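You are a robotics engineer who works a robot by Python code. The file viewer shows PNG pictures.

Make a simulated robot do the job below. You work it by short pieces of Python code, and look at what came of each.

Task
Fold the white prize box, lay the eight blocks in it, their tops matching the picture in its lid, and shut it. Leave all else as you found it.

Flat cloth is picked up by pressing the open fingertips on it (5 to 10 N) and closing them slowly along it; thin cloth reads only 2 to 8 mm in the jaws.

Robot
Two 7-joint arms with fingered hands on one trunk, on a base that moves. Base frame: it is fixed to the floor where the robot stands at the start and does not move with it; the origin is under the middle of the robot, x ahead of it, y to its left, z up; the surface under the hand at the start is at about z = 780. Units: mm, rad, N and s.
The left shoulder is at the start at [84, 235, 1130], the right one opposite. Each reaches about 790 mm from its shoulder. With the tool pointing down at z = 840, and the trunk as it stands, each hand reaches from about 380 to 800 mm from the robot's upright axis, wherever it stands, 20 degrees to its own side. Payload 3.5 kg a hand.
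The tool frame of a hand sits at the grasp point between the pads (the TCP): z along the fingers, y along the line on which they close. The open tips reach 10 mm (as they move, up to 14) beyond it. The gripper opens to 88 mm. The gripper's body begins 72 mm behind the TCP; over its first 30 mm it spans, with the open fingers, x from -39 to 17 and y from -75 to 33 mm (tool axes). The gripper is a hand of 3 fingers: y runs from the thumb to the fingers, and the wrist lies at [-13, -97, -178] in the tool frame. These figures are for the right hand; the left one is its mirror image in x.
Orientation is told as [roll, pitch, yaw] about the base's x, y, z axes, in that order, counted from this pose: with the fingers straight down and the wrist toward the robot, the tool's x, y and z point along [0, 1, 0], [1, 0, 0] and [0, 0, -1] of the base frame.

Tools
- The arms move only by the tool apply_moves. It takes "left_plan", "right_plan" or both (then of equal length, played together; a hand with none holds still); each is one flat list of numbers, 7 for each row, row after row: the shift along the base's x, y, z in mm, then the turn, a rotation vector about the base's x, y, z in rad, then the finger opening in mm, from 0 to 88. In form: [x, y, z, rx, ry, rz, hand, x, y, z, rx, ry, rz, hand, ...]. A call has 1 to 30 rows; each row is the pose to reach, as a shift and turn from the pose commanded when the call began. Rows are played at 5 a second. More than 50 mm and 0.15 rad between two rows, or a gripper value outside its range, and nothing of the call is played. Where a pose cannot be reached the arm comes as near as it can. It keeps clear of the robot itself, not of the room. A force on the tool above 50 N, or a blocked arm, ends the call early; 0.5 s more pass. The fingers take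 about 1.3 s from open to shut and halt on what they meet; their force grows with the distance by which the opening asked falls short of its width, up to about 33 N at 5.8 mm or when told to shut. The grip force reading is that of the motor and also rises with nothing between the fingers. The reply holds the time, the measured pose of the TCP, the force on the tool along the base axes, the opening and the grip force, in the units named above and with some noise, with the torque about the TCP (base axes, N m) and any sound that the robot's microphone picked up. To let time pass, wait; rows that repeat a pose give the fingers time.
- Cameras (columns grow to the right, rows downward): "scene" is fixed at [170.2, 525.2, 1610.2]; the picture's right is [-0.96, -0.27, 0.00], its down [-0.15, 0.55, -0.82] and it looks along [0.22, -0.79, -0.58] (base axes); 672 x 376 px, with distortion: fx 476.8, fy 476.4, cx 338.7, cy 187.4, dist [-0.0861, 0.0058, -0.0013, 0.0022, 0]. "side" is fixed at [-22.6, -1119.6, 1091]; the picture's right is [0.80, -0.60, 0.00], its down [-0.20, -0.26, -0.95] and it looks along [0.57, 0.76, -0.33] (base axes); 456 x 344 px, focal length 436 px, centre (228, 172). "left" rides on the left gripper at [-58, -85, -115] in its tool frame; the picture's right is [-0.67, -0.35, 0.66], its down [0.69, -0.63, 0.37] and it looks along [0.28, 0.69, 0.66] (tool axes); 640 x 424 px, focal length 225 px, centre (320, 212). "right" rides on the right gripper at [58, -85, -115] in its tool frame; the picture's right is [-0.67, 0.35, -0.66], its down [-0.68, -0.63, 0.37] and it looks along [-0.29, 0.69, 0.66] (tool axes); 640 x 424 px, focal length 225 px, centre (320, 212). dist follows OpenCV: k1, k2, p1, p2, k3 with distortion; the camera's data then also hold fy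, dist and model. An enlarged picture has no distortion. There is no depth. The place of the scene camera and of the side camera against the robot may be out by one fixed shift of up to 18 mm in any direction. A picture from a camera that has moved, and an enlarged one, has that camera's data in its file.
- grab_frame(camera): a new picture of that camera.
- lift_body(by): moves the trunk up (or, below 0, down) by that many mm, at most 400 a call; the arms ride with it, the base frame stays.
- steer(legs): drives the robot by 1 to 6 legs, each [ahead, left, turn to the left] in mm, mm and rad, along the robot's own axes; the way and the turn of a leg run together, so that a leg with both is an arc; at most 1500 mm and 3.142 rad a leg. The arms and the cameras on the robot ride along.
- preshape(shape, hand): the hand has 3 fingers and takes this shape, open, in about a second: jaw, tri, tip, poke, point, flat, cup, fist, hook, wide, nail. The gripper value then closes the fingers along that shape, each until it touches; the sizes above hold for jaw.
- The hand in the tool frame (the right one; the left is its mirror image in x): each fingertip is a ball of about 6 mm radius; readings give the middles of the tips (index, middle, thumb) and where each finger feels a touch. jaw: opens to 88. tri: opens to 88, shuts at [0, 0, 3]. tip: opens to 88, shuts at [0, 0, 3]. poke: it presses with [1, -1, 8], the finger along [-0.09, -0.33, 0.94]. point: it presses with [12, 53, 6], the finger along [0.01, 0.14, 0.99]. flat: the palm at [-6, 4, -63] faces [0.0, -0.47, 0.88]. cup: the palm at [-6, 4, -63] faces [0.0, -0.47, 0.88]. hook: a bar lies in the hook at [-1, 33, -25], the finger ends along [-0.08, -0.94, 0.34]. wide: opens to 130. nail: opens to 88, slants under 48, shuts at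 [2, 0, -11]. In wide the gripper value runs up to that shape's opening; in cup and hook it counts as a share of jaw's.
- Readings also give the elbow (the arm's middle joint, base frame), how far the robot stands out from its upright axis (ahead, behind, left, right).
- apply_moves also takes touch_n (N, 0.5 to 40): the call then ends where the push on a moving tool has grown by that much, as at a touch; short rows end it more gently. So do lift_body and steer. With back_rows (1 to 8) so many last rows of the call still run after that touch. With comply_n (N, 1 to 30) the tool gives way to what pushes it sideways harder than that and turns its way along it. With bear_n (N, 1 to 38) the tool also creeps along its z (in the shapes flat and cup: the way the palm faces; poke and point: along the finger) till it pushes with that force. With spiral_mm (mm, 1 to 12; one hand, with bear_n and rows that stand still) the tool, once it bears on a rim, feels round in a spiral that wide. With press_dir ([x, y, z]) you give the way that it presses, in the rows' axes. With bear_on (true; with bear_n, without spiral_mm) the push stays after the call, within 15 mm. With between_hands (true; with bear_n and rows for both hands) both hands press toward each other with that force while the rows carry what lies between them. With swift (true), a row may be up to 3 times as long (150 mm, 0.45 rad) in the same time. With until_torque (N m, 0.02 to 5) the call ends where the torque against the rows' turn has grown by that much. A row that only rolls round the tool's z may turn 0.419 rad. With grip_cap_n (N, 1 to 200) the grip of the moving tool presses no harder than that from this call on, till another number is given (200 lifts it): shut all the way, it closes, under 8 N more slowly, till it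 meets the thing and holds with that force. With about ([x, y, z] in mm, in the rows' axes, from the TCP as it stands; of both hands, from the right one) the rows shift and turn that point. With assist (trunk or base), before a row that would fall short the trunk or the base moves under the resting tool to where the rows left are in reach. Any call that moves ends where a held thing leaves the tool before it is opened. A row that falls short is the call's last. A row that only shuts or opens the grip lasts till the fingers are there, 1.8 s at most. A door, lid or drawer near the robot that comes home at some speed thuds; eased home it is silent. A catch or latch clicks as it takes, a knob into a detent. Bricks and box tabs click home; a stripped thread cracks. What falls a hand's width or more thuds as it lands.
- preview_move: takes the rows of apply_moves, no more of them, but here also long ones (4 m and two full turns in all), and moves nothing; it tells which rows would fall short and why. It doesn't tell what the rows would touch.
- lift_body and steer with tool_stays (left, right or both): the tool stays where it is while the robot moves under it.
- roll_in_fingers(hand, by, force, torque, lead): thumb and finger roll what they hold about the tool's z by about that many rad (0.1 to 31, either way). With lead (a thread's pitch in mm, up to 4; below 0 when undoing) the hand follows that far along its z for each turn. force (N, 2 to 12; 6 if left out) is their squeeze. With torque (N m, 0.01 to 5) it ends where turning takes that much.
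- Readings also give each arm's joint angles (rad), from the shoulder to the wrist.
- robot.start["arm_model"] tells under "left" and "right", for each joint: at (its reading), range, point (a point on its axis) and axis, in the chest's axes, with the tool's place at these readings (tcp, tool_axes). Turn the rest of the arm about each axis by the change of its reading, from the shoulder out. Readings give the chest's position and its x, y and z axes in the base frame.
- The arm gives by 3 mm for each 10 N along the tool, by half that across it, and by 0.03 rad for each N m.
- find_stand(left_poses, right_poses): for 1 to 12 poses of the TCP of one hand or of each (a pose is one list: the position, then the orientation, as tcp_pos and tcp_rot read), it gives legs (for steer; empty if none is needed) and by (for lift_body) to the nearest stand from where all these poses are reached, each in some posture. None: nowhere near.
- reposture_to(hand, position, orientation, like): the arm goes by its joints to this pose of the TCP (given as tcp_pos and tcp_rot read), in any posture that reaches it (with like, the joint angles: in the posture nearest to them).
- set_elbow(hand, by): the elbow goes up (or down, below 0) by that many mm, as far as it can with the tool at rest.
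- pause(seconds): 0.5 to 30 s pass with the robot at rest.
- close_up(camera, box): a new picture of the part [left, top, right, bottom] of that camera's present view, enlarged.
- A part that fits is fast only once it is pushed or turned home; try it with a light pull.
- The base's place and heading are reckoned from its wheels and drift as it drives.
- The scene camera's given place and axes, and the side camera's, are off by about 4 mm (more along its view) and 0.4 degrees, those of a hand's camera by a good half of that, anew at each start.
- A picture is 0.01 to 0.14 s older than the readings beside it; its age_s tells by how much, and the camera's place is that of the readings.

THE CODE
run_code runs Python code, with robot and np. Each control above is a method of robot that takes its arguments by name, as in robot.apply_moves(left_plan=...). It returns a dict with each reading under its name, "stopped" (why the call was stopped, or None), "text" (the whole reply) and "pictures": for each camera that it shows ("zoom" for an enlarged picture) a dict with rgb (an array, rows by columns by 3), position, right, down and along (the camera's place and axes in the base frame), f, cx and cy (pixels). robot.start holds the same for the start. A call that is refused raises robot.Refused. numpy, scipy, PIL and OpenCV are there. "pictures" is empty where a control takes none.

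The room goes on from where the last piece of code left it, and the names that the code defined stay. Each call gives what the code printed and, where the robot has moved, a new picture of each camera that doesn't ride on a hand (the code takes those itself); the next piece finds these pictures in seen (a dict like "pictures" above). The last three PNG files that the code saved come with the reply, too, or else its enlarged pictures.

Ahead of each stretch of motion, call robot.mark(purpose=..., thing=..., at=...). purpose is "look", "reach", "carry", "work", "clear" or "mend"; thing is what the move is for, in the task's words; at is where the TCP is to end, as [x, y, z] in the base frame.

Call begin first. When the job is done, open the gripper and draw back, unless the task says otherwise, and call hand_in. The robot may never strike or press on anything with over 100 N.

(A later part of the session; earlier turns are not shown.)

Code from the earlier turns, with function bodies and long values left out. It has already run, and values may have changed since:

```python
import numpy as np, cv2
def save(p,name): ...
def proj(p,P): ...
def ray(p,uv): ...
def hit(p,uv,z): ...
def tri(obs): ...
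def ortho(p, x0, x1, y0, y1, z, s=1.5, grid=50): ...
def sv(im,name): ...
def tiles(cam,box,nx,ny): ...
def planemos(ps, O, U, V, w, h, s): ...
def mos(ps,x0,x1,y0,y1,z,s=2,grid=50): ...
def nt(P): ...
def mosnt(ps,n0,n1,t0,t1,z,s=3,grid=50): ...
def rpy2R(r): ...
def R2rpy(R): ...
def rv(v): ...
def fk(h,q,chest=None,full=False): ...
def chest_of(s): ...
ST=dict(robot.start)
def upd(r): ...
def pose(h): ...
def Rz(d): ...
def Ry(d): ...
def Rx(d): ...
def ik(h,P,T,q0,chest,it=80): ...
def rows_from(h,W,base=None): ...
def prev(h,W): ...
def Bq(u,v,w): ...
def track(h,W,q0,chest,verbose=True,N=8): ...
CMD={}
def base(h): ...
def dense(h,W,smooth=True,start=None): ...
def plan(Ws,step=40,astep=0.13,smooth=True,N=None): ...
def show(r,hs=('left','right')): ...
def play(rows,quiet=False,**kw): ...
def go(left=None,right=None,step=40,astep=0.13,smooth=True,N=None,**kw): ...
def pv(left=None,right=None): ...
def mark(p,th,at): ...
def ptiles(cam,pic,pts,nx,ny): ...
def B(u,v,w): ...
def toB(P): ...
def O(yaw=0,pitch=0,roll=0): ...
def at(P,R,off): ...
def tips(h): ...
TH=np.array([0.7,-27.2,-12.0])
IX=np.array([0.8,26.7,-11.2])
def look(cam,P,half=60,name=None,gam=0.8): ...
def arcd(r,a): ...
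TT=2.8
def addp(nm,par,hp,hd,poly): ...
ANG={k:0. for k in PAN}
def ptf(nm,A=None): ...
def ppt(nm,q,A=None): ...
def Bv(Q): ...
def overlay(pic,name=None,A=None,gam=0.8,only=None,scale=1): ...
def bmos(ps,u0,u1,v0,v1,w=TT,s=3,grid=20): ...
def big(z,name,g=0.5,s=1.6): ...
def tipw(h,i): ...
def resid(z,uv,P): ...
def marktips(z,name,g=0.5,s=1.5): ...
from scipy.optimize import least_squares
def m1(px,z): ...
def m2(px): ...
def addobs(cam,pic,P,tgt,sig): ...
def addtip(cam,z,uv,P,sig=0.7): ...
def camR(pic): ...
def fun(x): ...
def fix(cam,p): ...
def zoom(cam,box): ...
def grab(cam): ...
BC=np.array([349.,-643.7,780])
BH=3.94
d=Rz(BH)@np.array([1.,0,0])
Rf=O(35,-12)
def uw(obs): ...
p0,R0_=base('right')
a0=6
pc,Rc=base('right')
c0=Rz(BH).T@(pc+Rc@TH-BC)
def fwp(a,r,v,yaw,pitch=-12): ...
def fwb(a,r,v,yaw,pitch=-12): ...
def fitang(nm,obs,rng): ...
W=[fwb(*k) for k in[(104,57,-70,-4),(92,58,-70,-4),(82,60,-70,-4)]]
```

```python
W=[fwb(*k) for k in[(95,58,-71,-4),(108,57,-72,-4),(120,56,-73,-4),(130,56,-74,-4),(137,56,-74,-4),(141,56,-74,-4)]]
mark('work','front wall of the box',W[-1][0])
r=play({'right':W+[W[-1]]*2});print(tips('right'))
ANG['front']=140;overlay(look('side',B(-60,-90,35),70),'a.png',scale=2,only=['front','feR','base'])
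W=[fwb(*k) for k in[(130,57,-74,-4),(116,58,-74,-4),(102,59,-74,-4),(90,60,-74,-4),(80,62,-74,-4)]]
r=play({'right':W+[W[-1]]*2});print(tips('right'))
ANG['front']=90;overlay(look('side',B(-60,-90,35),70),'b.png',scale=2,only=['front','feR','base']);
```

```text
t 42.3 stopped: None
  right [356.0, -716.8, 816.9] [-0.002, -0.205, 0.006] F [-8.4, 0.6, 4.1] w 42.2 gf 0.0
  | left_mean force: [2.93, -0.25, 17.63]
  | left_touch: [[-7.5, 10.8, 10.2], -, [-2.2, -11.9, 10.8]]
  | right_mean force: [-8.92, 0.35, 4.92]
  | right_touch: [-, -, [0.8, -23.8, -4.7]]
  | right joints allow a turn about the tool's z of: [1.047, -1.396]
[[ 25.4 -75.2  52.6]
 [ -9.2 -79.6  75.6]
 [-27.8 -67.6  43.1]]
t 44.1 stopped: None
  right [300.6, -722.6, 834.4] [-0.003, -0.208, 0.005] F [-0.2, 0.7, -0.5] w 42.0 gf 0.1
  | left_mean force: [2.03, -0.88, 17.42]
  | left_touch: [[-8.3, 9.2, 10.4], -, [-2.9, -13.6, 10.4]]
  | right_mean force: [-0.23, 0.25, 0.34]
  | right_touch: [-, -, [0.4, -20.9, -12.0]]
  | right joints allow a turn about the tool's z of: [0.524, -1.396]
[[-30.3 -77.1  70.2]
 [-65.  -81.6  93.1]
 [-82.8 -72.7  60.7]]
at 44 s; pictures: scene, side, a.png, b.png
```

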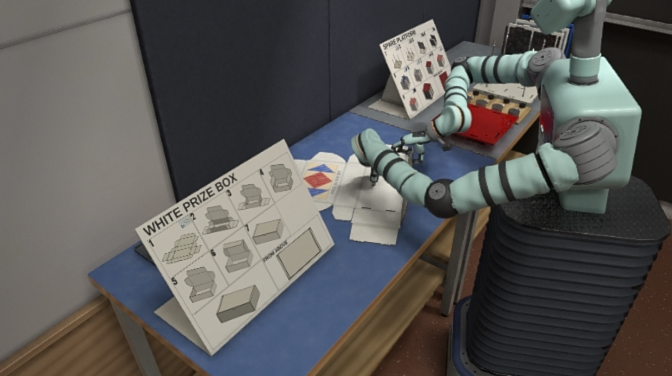

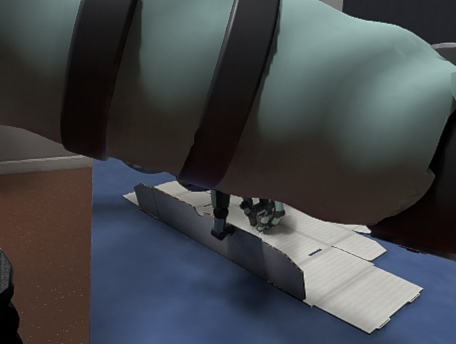

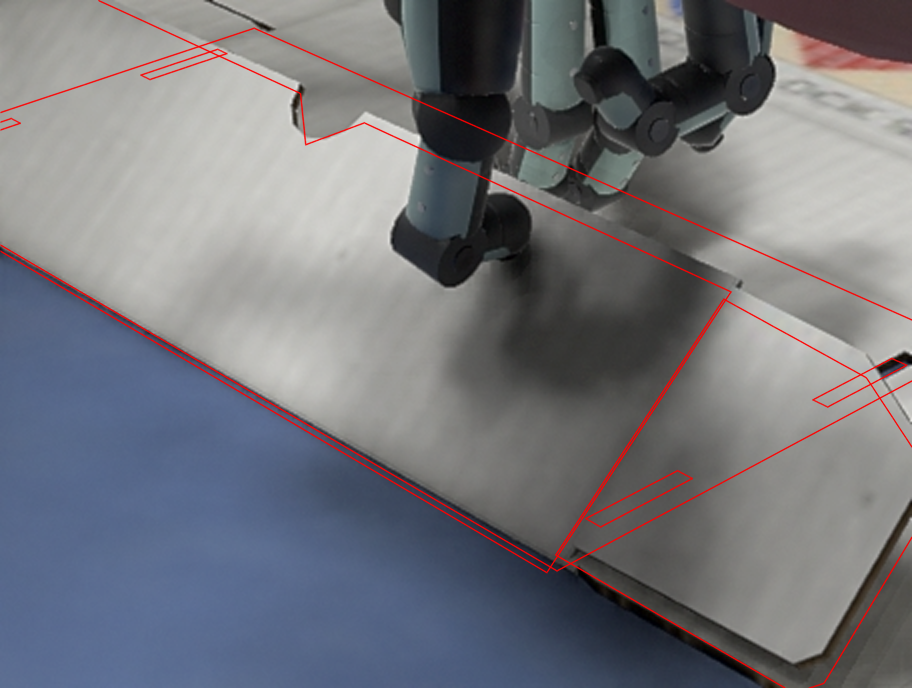

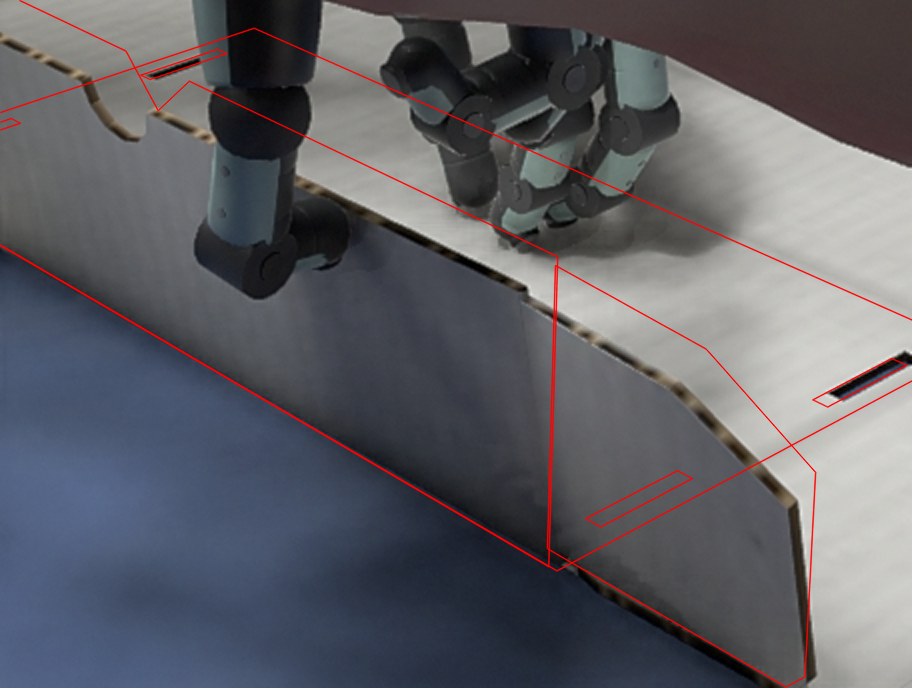

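```python
Rw=O(10,9)
for sh in (0,-40,-55):
    W=[(at(B(-88,-90,100),O(0,-8),TH),O(0,-8),40),(at(B(60,-150,130),O(5,0),IX),O(5,0),40),(at(B(262+sh,-136,40),Rw,IX),Rw,40),(at(B(262+sh,-136,6),Rw,IX),Rw,40),(at(B(230+sh,-132,110),Rw,IX),Rw,40),(at(B(60+sh,-132,195),Rw,IX),Rw,40),(at(B(-90+sh,-132,125),O(20,25),IX),O(20,25),40)]
    print(sh,pv(None,W))
track('right',W,ST['right_joint angles'],chest_of(ST));
WL=[(B(25,-15,26),O(-85),6),(B(-15,-70,24),O(-45),6),(B(-70,-70,12),O(-45),6)]
print(pv(WL));track('left',WL,ST['left_joint angles'],chest_of(ST));
```

```text
0 ['right hand would fall short: row 3, 4, 5 (row 3: the arm is stretched; short by 22.0 mm and 0.017 rad; another posture of the arm reaches the last pose; with assist the robot looks for a place from which the rows are in reach)']
-40 ['every row is in reach']
-55 ['every row is in reach']
[ 296. -738.  872.] [ 1.21  1.08 -1.27  2.36  1.02 -1.77  2.16] err0.001 elbow [  155. -1043.  1071.]
[ 393. -794.  899.] [ 1.31  1.21 -1.19  1.97  1.28 -1.3   1.48] err0.000 elbow [  145. -1061.  1114.]
[ 538. -773.  813.] [ 1.39  0.64 -1.19  0.84  1.55 -1.09  0.64] err0.001 elbow [ 217. -917. 1057.]
[ 538. -773.  779.] [ 1.35  0.57 -1.19  0.74  1.53 -1.01  0.57] err0.000 elbow [ 215. -903. 1040.]
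[ 506. -771.  883.] [ 1.45  0.83 -1.2   1.2   1.6  -1.26  0.89] err0.001 elbow [ 208. -964. 1096.]
[ 336. -783.  968.] [ 1.52  1.3  -1.2   2.09  1.71 -1.48  1.44] err0.000 elbow [  138. -1065.  1168.]
[ 187. -798.  906.] [ 1.43  1.41 -1.29  2.45  1.81 -1.52  1.49] err0.000 elbow [  111. -1088.  1161.]
['left hand would fall short: row 3 (row 3: the arm would meet the other arm; short by 14.0 mm and 0.0 rad; the last pose is in reach with the trunk moved by 50.0 mm; with assist the robot looks for a place from which the rows are in reach)']
[ 375. -657.  806.] [ 1.16  0.27 -0.79  1.17  1.62 -1.36 -0.25] err0.000 elbow [ 164. -362.  968.]
[ 339. -715.  804.] [ 1.08  0.16 -0.92  1.45  0.95 -1.43  0.89] err0.000 elbow [ 145. -388.  940.]
[ 284. -718.  792.] [ 0.98  0.17 -0.98  1.64  0.88 -1.54  1.04] err0.000 elbow [ 125. -380.  915.]
at 44 s; pictures: scene, side
```

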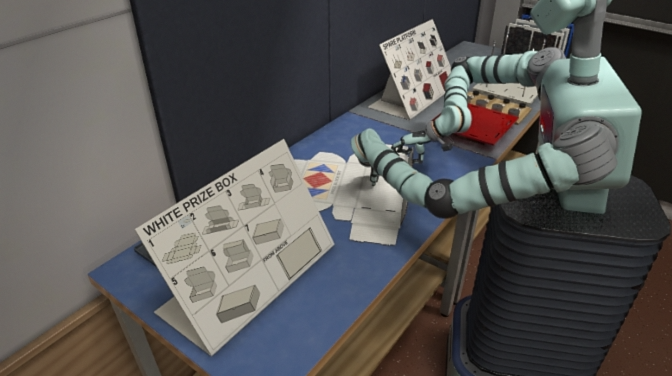

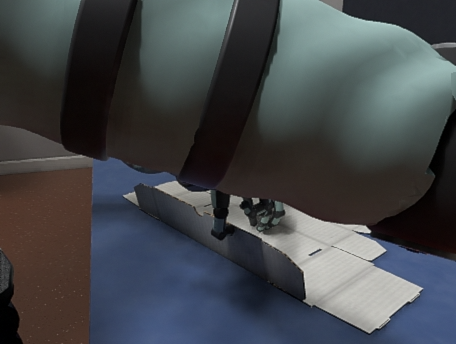

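```python
WR=[(at(B(-90,-85,95),O(0,-8),TH),O(0,-8),40),(at(B(60,-150,125),O(5,0),IX),O(5,0),40),(at(B(220,-136,45),Rw,IX),Rw,40)]
WL=[(B(28,-12,24),O(-87),6),(B(-12,-70,24),O(-45),6),(B(-12,-70,16),O(-45),6)]
rr=plan({'right':WR})['right'];rl=plan({'left':WL})['left']
k=5;n_=max(len(rr),len(rl)+k);pb=base('left');rl=[(pb[0]+[0,0,2*(i+1)/k*2],pb[1],6) for i in range(k)]+rl
rr+= [rr[-1]]*(n_-len(rr));rl+=[rl[-1]]*(n_-len(rl))
mark('reach','lid and back wall of the box',WR[-1][0])
play({'left':rl,'right':rr})
mark('work','draw the box blank nearer and hold it',B(-54,-70,12))
rows=[0,0,0,0,0,0,6]*3
for k in (6,16,28,38,43,43): rows+=list(-d*k)+[0,0,0,6]
r=upd(robot.apply_moves(left_plan=[float(x) for x in rows],bear_n=15,bear_on=True));CMD.pop('left',None);show(r)
print(tips('left'),tips('right'))
BC=BC-42*d
ANG['front']=78
overlay(grab('left'),'a.png',scale=1.5);overlay(grab('right'),'b.png',scale=1.5);overlay(look('scene',B(60,0,0),90),'c.png',scale=1.5);
```

```text
t 47.7 stopped: None
  left [342.4, -711.1, 793.4] [0.0, 0.002, -0.711] F [-0.3, 1.8, 12.5] w 6.2 gf 0.1
  right [551.1, -771.9, 817.2] [-0.002, 0.148, 0.247] F [0.7, 0.0, -0.3] w 42.0 gf 0.2
  | left_touch: [-, -, [-2.4, -11.8, 9.8]]
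  | left joints allow a turn about the tool's z of: [1.396, -1.047]
  | right joints allow a turn about the tool's z of: [0.873, -0.349]
t 50.0 stopped: None
  left [301.7, -714.8, 792.7] [-0.003, -0.003, -0.708] F [3.8, -0.3, 13.8] w 8.0 gf 0.0
  right [551.5, -771.7, 816.9] [-0.002, 0.148, 0.247] F [-0.7, 0.4, -0.2] w 42.0 gf 0.0
  | left_touch: [[-7.7, 9.4, 10.0], -, [-5.0, -12.7, 9.4]]
  | left joints allow a turn about the tool's z of: [1.745, -0.873]
[[-49.2 -77.9  10. ]
 [-38.8 -68.2   9.8]
 [-60.9 -62.   10.8]] [[ 220.3 -137.    43.5]
 [ 197.7 -147.8   77. ]
 [ 168.3 -145.3   53. ]]
at 50 s; pictures: scene, side, a.png, b.png, c.png
```

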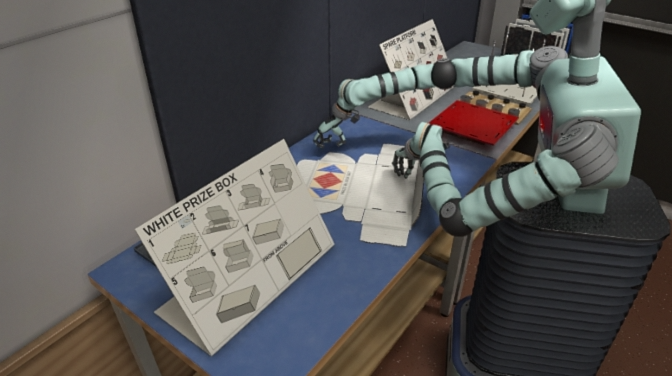

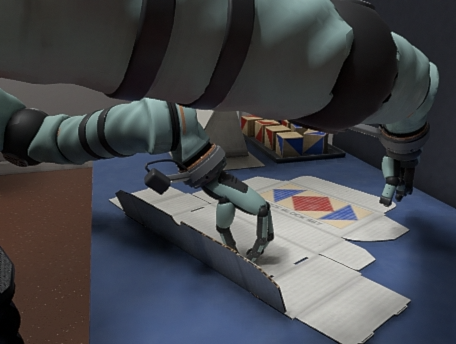

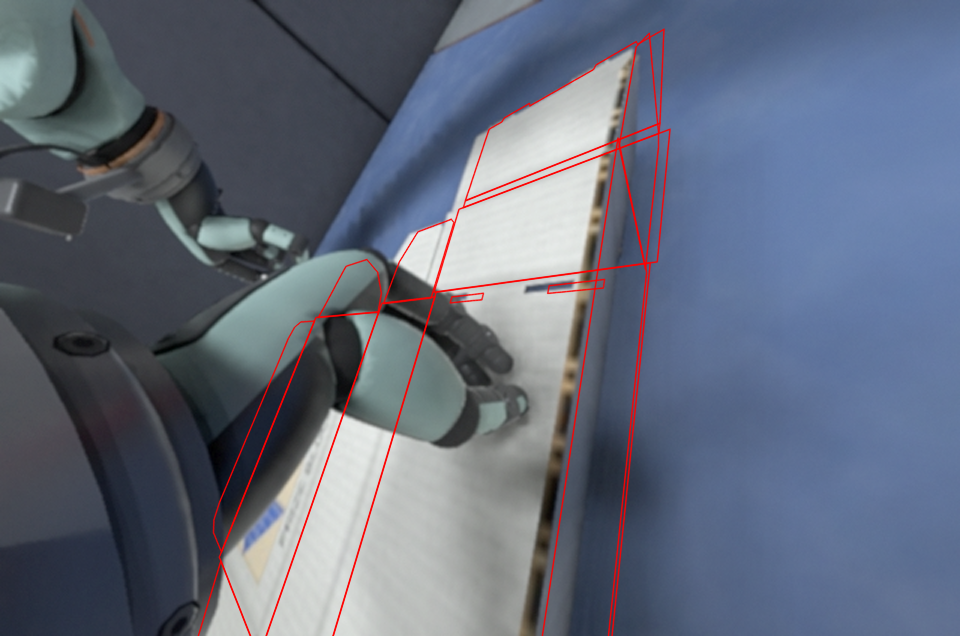

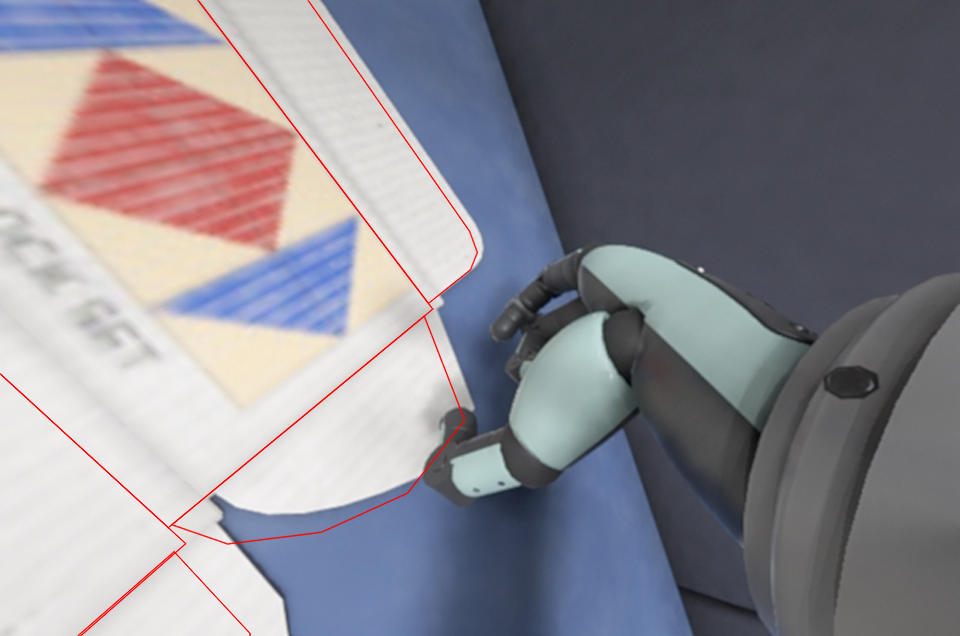

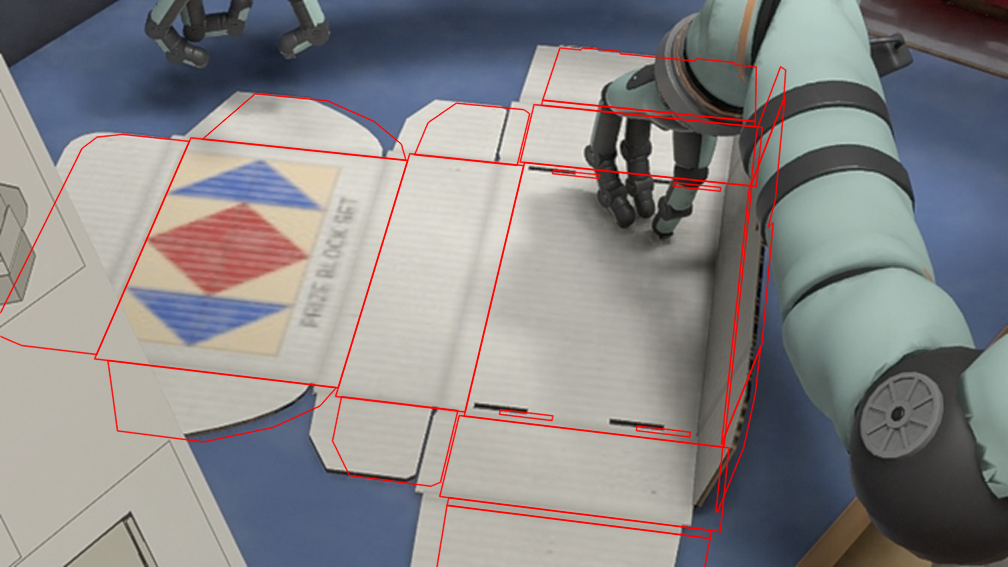

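```python
for sn,s in(('R',-1),('L',1)):
    addp('wing'+sn,'lid',(0,s*110),(s,0),[(134.5,s*112),(137,s*124),(146,s*138),(165,s*154),(189,s*167.6),(234,s*167.5),(255,s*112)])
def fit(obs,angs=(),posefit=True,verbose=True):
    global BC,BH
    def f(x):
        A=dict(ANG)
        for i,k in enumerate(angs):A[k]=x[3+i]
        out=[]
        for p,pn,q,uv in obs:
            q=list(q)+[TT] if len(q)==2 else q
            P=np.array([x[0],x[1],BC[2]])+Rz(x[2])@ppt(pn,q,A);o,dd=ray(p,uv);out+=list((P-o)-dd*((P-o)@dd))
        w=0.01 if posefit else 100
        return np.r_[out,w*(x[:3]-[BC[0],BC[1],BH]),0.003*(x[3:]-[ANG[k] for k in angs])]
    s=least_squares(f,np.r_[BC[0],BC[1],BH,[ANG[k] for k in angs]]);x=s.x
    BC=np.array([x[0],x[1],BC[2]]);BH=x[2]
    for i,k in enumerate(angs):ANG[k]=x[3+i]
    if verbose:print(BC.round(1),round(BH,2),{k:round(ANG[k],1) for k in angs},'res',np.linalg.norm(s.fun[:3*len(obs)].reshape(-1,3),axis=1).round(1))
zs=look('scene',B(60,0,0),90);Rg=grab('right');Lg=grab('left')
k=1/1.5
fit([(zs,'base',(35,115.5),(501*k,408*k)),(zs,'base',(-35,115.5),(637*k,424*k)),(zs,'base',(35,-115.5),(552*k,170*k)),(zs,'wingR',(234,-167.5),(238*k,93*k)),(Rg,'lid',(134,-112),(214*k,495*k)),(Rg,'lid',(263,-112),(444*k,303*k))])
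d=Rz(BH)@np.array([1.,0,0])
overlay(look('right',B(250,-130,3),70),'a.png',scale=1.5);overlay(look('side',B(-66,-20,30),110),'b.png',scale=2,only=['front','feR','feL','base'])
Rw=O(10,9)
print(pv(None,[(at(B(260,-134,6),Rw,IX),Rw,40),(at(B(250,-132,6),Rw,IX),Rw,40),(at(B(245,-132,60),Rw,IX),Rw,40),(at(B(225,-132,110),Rw,IX),Rw,40)]))
```

```text
[ 320.2 -647.4  780. ] 3.95 {} res [0.8 1.  1.2 1.  0.8 2.7]
['every row is in reach']
at 50 s; pictures: scene, side, a.png, b.png
```

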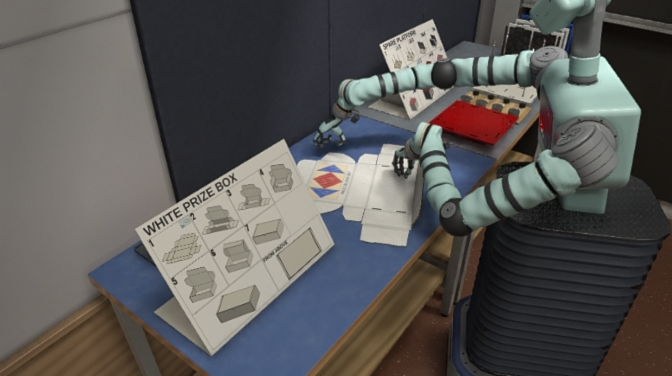

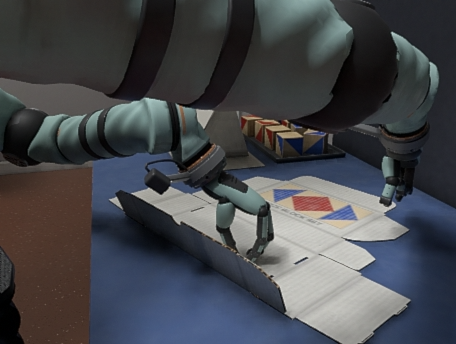

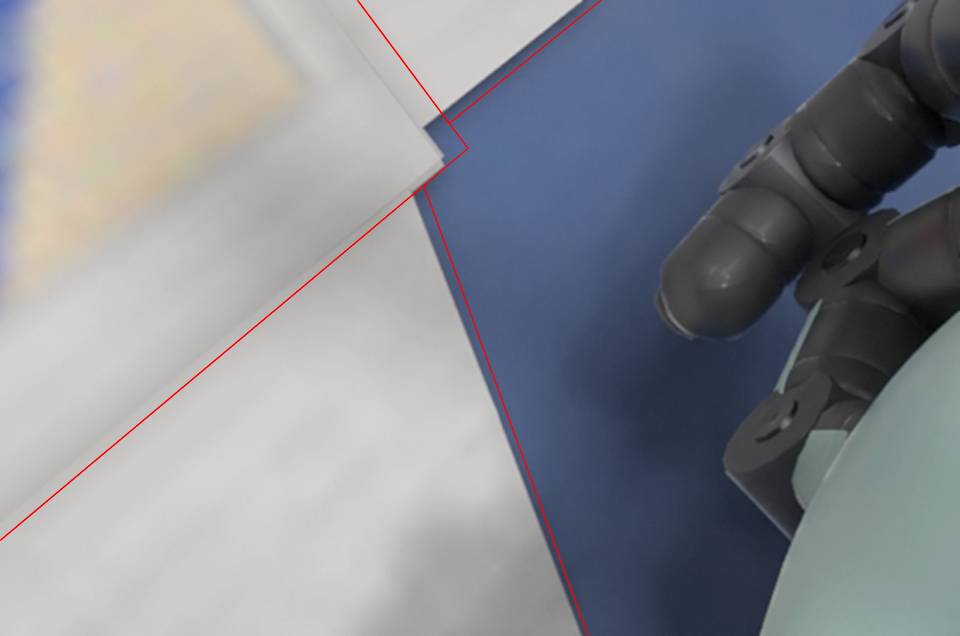

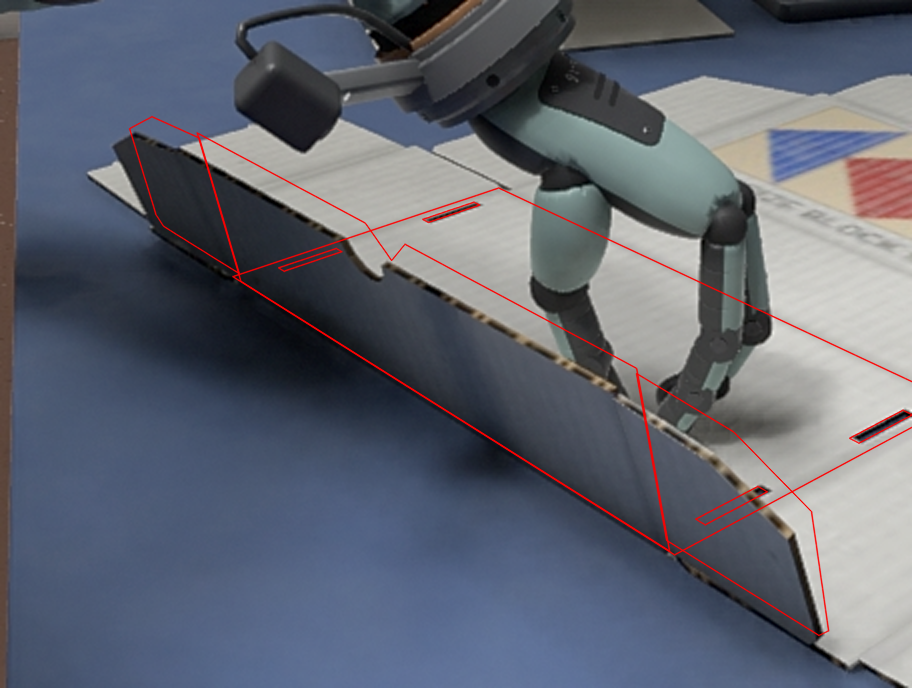

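```python
zd=look('side',B(-66,-20,30),110)
fit([(zd,'front',(-132.5,-119.5),(622/2,395/2)),(zd,'feR',(-115,-181.5),(795/2,533/2)),(zd,'front',(-132.5,-11),(388/2,262/2)),(zd,'front',(-132.5,11),(346/2,238/2))],angs=['front'],posefit=False)
import time
time.sleep(2.5)
zd=look('side',B(-66,-20,30),110);overlay(zd,'b.png',scale=2,only=['front','feR','feL','base']);
```

```text
[ 320.2 -647.4  780. ] 3.95 {'front': np.float64(70.4)} res [3.3 1.7 1.9 0.8]
at 50 s; pictures: b.png
```

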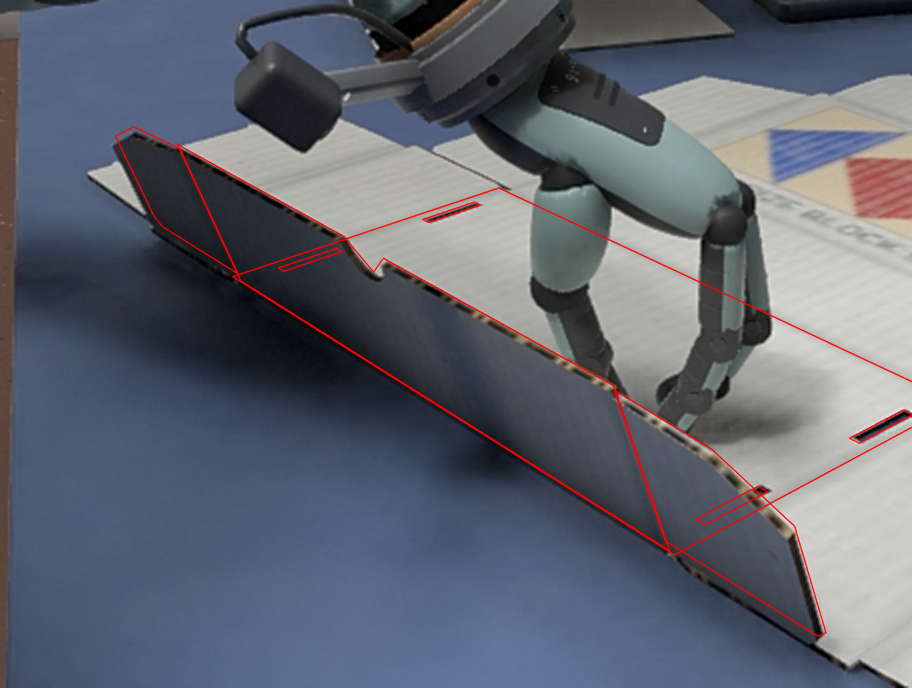

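```python
mark('reach','lid and back wall of the box',at(B(256.5,-136,6.5),Rw,IX))
go(right=[(at(B(257,-136,12),Rw,IX),Rw,40)],quiet=True)
r=go(right=[(at(B(257,-136,3),Rw,IX),Rw,40)],step=2,touch_n=2.0);print(tips('right'))
overlay(look('right',tipw('right',0),50),'a.png',scale=1.5);look('side',tipw('right',0),40,'b.png',0.6);
```

```text
t 52.3 stopped: stopped in row 5 (right hand): the force on the tool changed by as much as was asked; the commanded pose now lies on the row's line, as far along as the tool got
  right [560.9, -772.1, 779.7] [-0.002, 0.149, 0.248] F [-0.1, 1.2, 0.8] w 41.4 gf 0.1
  | left_touch: [[-8.3, 9.7, 10.4], -, [-3.0, -12.2, 10.9]]
  | right_touch: [[3.3, 23.6, -3.8], -, -]
  | right joints allow a turn about the tool's z of: [0.524, 0.0]
  | stopped in row 5 (right hand): the force on the tool changed by as much as was asked; the commanded pose now lies on the row's line, as far along as the tool got
[[ 258.5 -135.1    5.9]
 [ 236.1 -147.2   39.8]
 [ 206.6 -144.7   15.8]]
at 52 s; pictures: scene, side, a.png, b.png
```

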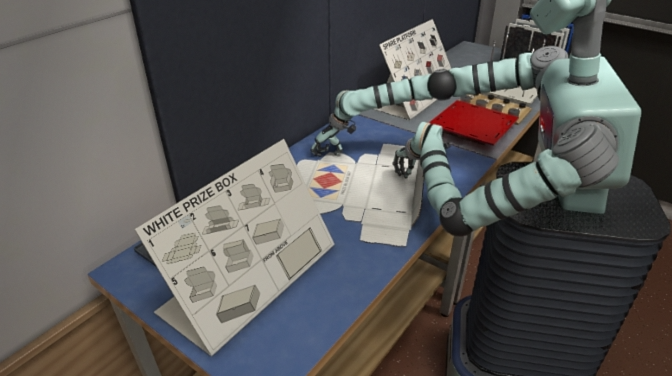

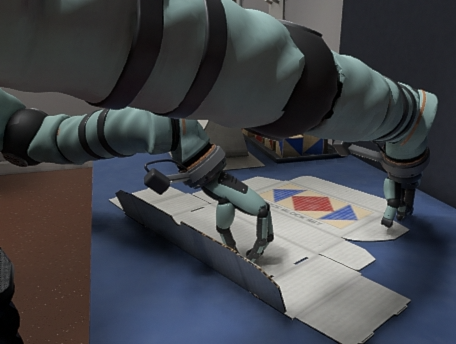

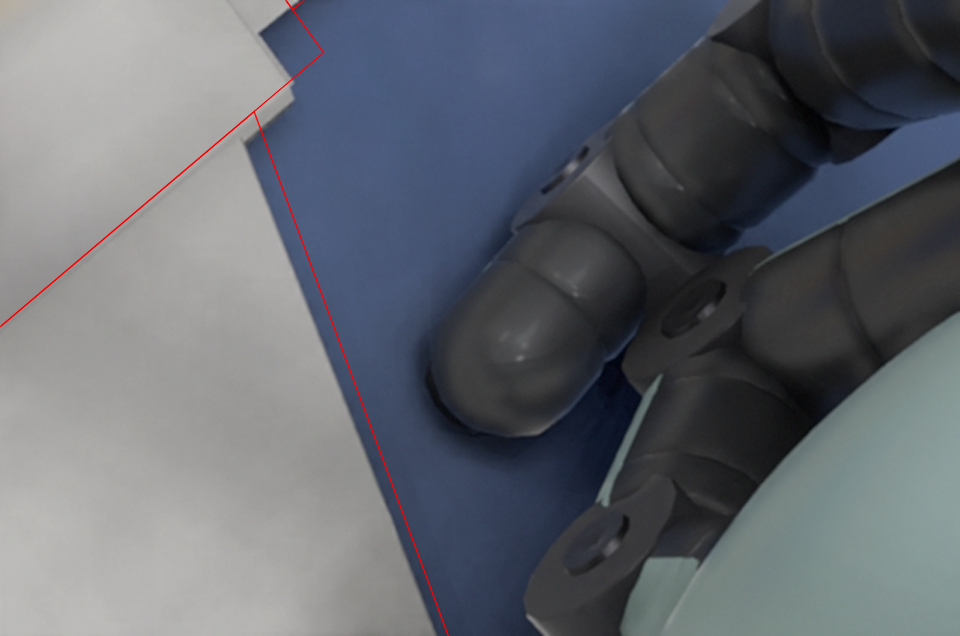

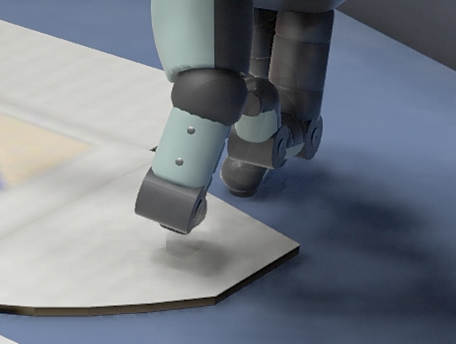

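```python
e_=Rz(BH)@np.array([-0.97,0.23,0])
mark('work','lid and back wall of the box',at(B(248,-133,14),Rw,IX))
p0,_=pose('right')
r=play({'right':[(p0+e_*k+[0,0,-0.8],Rw,40) for k in (3,6,8,9,10,11,12,13,14)]},touch_n=7);print(tips('right'))
p0,_=pose('right')
r=play({'right':[(p0+e_*(1.0+e)+[0,0,k],Rw,40) for k,e in ((0.5,0),(2.5,.5),(5,.8),(8,1.2),(8,1.2),(8,1.2))]});print(tips('right'))
look('right',tipw('right',0),50,'a.png');look('side',tipw('right',0),40,'b.png',0.6);
```

```text
t 55.1 stopped: stopped in row 9 (right hand): the force on the tool changed by as much as was asked; the commanded pose now lies on the row's line, as far along as the tool got
  right [548.4, -772.9, 780.9] [-0.001, 0.164, 0.236] F [6.8, -0.8, 1.1] w 42.6 gf 0.0
  | left_touch: [-, -, [-3.1, -12.9, 10.1]]
  | right_touch: [[2.9, 24.8, -3.3], -, -]
  | right joints allow a turn about the tool's z of: [0.698, -0.175]
  | stopped in row 9 (right hand): the force on the tool changed by as much as was asked; the commanded pose now lies on the row's line, as far along as the tool got
[[ 247.2 -136.5    7.3]
 [ 224.1 -147.2   40.9]
 [ 194.2 -144.3   17.4]]
t 56.8 stopped: None
  right [546.7, -770.5, 786.8] [0.002, 0.161, 0.244] F [7.5, -2.1, -0.3] w 42.1 gf 0.1
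  | left_mean force: [-3.09, -0.81, 16.0]
  | left_touch: [-, -, [-2.9, -15.0, 10.3]]
  | right_mean force: [8.28, -1.72, 0.09]
  | right_touch: [[3.4, 25.1, -3.4], -, -]
  | right joints allow a turn about the tool's z of: [0.873, -0.349]
[[ 245.6 -133.8   13.3]
 [ 222.5 -144.7   46.8]
 [ 192.7 -142.    23.2]]
at 57 s; pictures: scene, side, a.png, b.png
```

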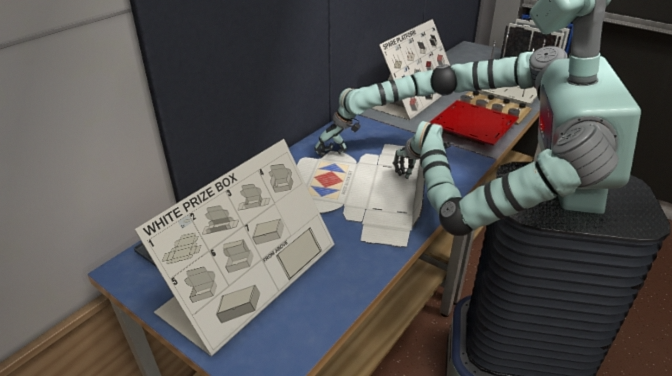

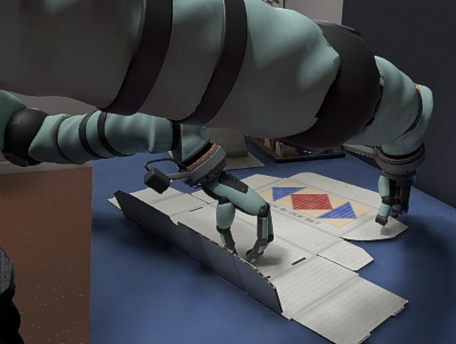

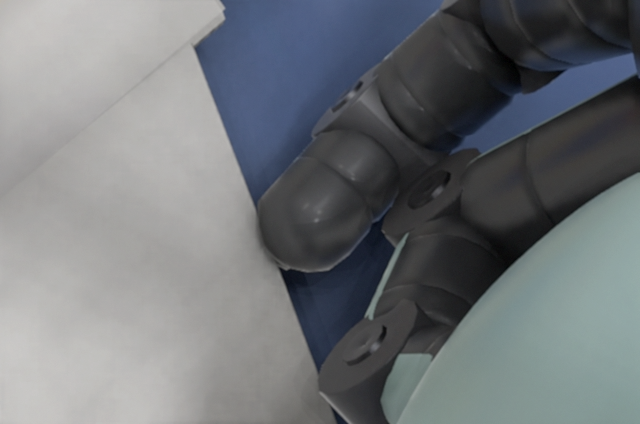

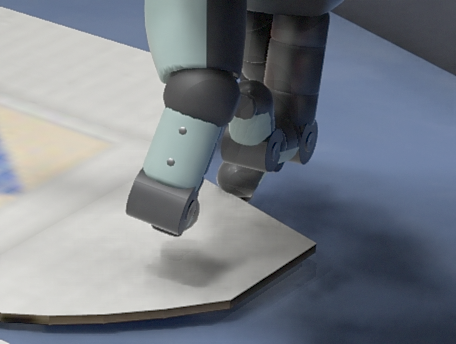

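```python
pc,Rc=base('right');c0=Rz(BH).T@(pc+Rc@IX-BC);print(c0)
HU=63.
r0=np.hypot(c0[0]-4-HU,c0[2]-6-1.5);print(r0)
def bkp(a,r,v=None,yaw=10,pitch=9):
    a=np.radians(a);R=O(yaw,pitch)
    return (at(B(HU+r*np.cos(a)+4,c0[1] if v is None else v,1.5+r*np.sin(a)+6),R,IX),R,40)
W=[bkp(a,r0-e) for a,e in[(3.5,0),(6,0),(9,.2),(13,.5),(17,.8),(21,1.2),(25,1.6)]]
mark('work','lid and back wall of the box',W[-1][0])
r=play({'right':W+[W[-1]]*2});print(tips('right'))
look('right',tipw('right',0),70,'a.png');look('side',B(160,-120,40),90,'b.png',0.7);
```

```text
[ 244.40130482 -134.78183907   15.7853092 ]
177.5946770051745
t 59.1 stopped: None
  right [529.4, -772.5, 854.9] [0.001, 0.151, 0.245] F [9.2, -1.4, 1.4] w 39.7 gf 0.0
  | left_mean force: [-5.55, 0.44, 13.63]
  | left_touch: [[-7.2, 6.6, 8.4], [6.7, 4.9, 7.9], [0.4, -7.1, 9.1]]
  | right_mean force: [9.92, -1.15, 2.9]
  | right_touch: [[3.4, 21.9, -4.6], -, -]
  | right joints allow a turn about the tool's z of: [1.222, -0.698]
[[ 224.8 -134.2   81.8]
 [ 204.7 -145.6  114.9]
 [ 175.1 -142.9   91.1]]
at 59 s; pictures: scene, side, a.png, b.png
```

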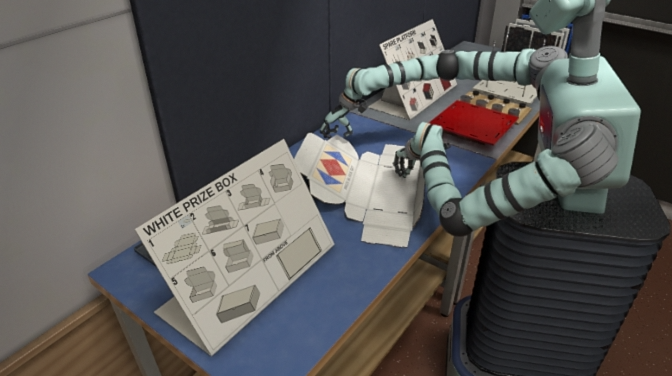

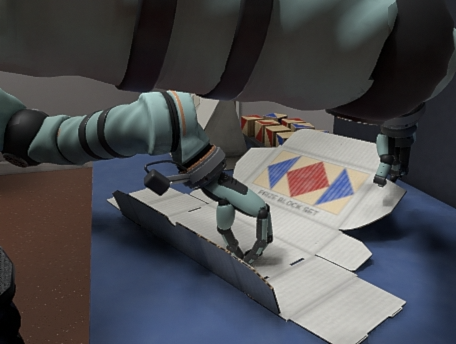

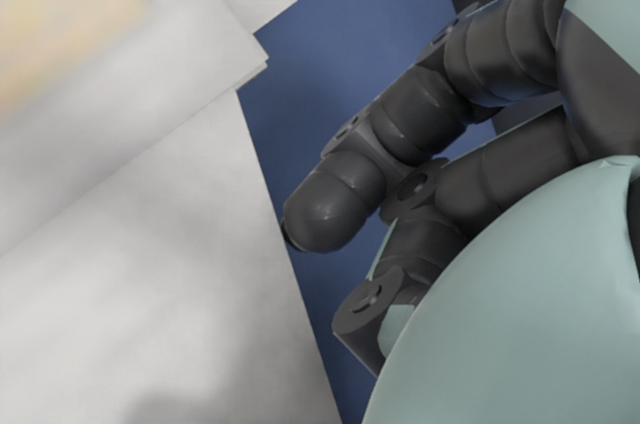

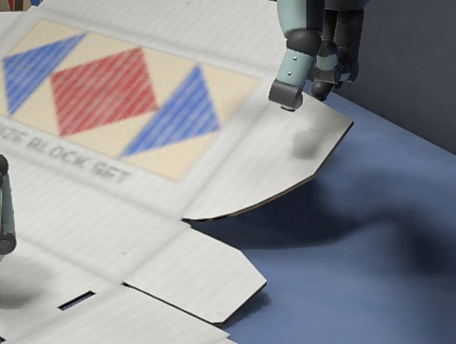

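```python
zd=look('side',B(160,-120,40),90)
fit([(zd,'base',(35,-115.5),(76,300)),(zd,'beR',(115,-181.5),(265,282)),(zd,'beR',(128.3,-156),(244,251)),(zd,'back',(133.5,-119.5),(190,223)),(zd,'wingR',(234,-167.5),(352,122)),(zd,'wingR',(189,-167.6),(313,174)),(zd,'base',(69,-120),(123,284))],angs=['back','lid','wingR'])
overlay(grab('side'),'a.png',scale=2);overlay(look('scene',B(60,0,30),90),'b.png',scale=1.5);
```

```text
[ 314.9 -646.1  780. ] 3.47 {'back': np.float64(13.3), 'lid': np.float64(15.1), 'wingR': np.float64(9.5)} res [0.6 1.8 1.7 0.8 0.3 0.2 0.6]
at 59 s; pictures: a.png, b.png
```

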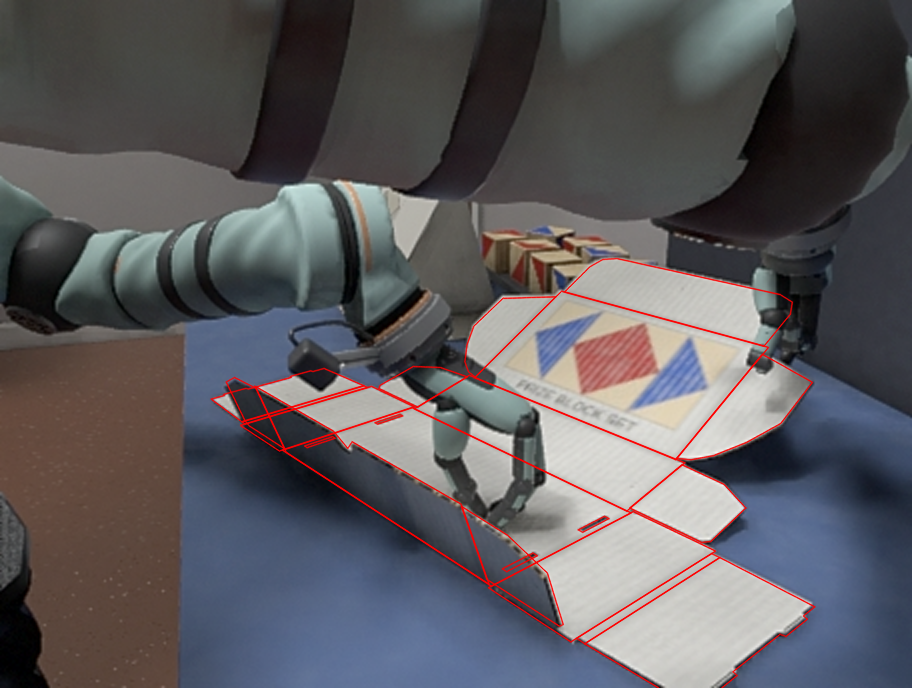

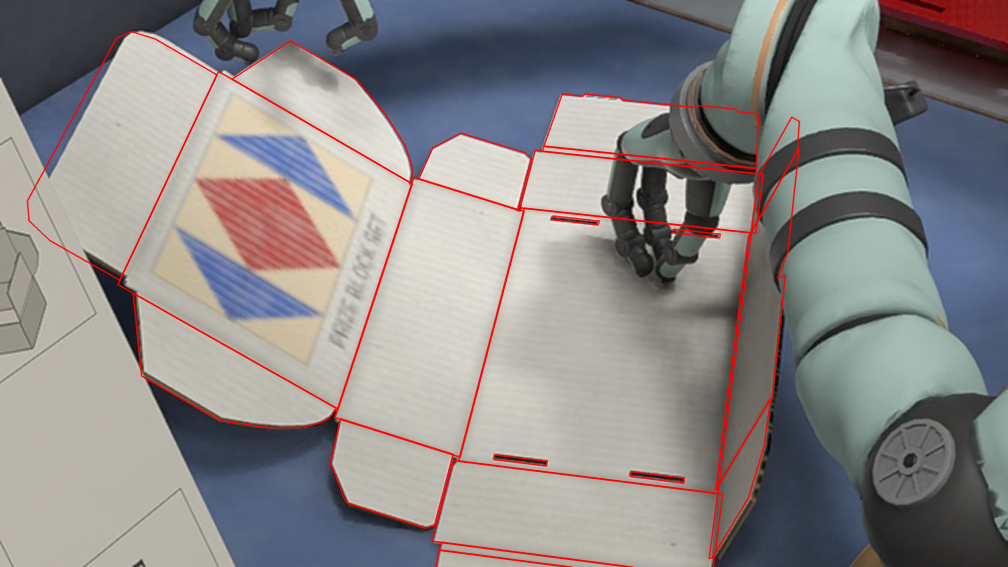

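```python
d=Rz(BH)@np.array([1.,0,0])
pc,Rc=base('right');c0=Rz(BH).T@(pc+Rc@IX-BC);HU=66.
r0=np.hypot(c0[0]-4-HU,c0[2]-6-1.5);a0=np.degrees(np.arctan2(c0[2]-7.5,c0[0]-4-HU));print(c0,r0,a0)
W=[bkp(a,r0+e,yaw=10.5) for a,e in[(a0+2,.5),(a0+5,.5),(a0+9,.3),(a0+13,0),(a0+17,-.3)]]
mark('work','lid and back wall of the box',W[-1][0])
r=play({'right':W+[W[-1]]*2});print(tips('right'))
F=Rz(BH).T@np.array(r['right_ft_force']);a=np.radians(a0+17);print('rad',F[0]*np.cos(a)+F[2]*np.sin(a),'tan',F[0]*np.sin(a)-F[2]*np.cos(a))
look('right',tipw('right',0),70,'a.png');zd=look('side',B(150,-120,60),90,'b.png',0.7);
```

```text
[ 232.88413451 -134.42469168   81.87856447] 179.0625927634909 24.54308901133413
t 61.8 stopped: None
  right [499.2, -771.7, 897.3] [-0.001, 0.154, 0.249] F [0.4, -0.1, 0.0] w 41.4 gf 0.1
  | left_mean force: [-1.24, 0.84, 15.71]
  | left_touch: [[-7.8, 13.3, 9.9], [5.5, 9.0, 10.2], [-3.7, -14.4, 10.2]]
  | right_mean force: [-0.33, 0.09, -0.05]
  | right joints allow a turn about the tool's z of: [1.571, -1.047]
[[ 202.7 -130.8  123.9]
 [ 181.2 -142.7  157.3]
 [ 151.6 -140.4  133.5]]
rad 0.29430604894846113 tan 0.26077483592052714
at 62 s; pictures: scene, side, a.png, b.png
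```

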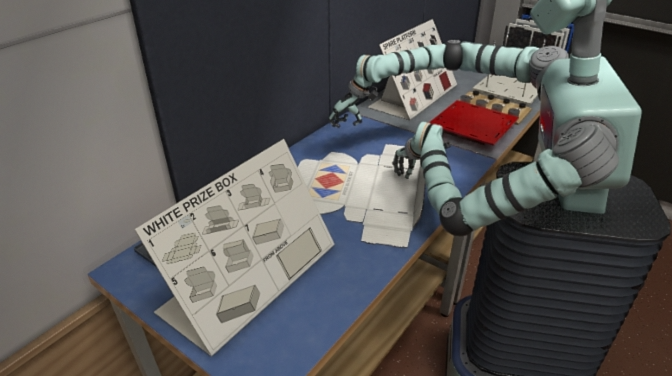

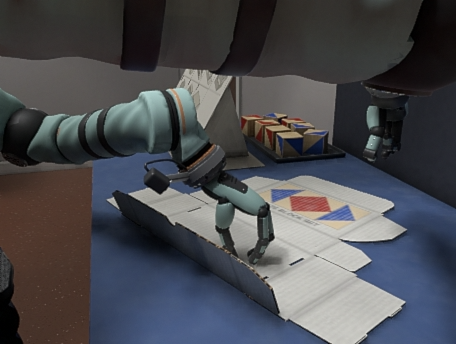

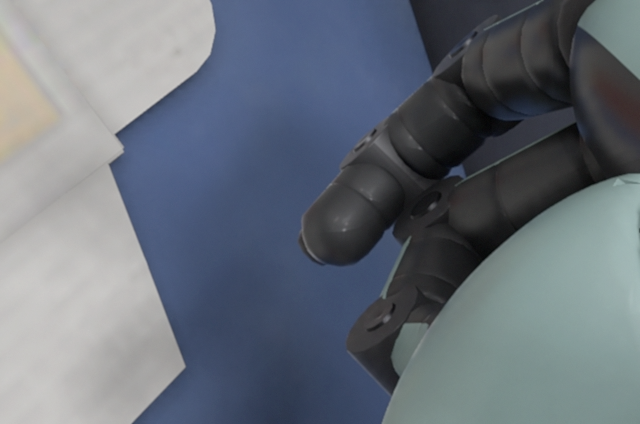

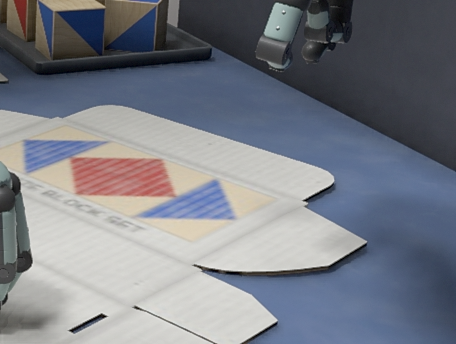

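```python
ANG.update(back=1,lid=1,wingR=2)
Rg=grab('right');zr_=look('right',B(230,-130,8),110);zs=look('scene',B(140,-60,10),70);zd2=look('side',B(230,-130,8),45)
overlay(zr_,'a.png',scale=1.5);overlay(zs,'b.png',scale=1.5);overlay(zd2,'c.png',scale=2);
```

```text
at 62 s; pictures: a.png, b.png, c.png
```

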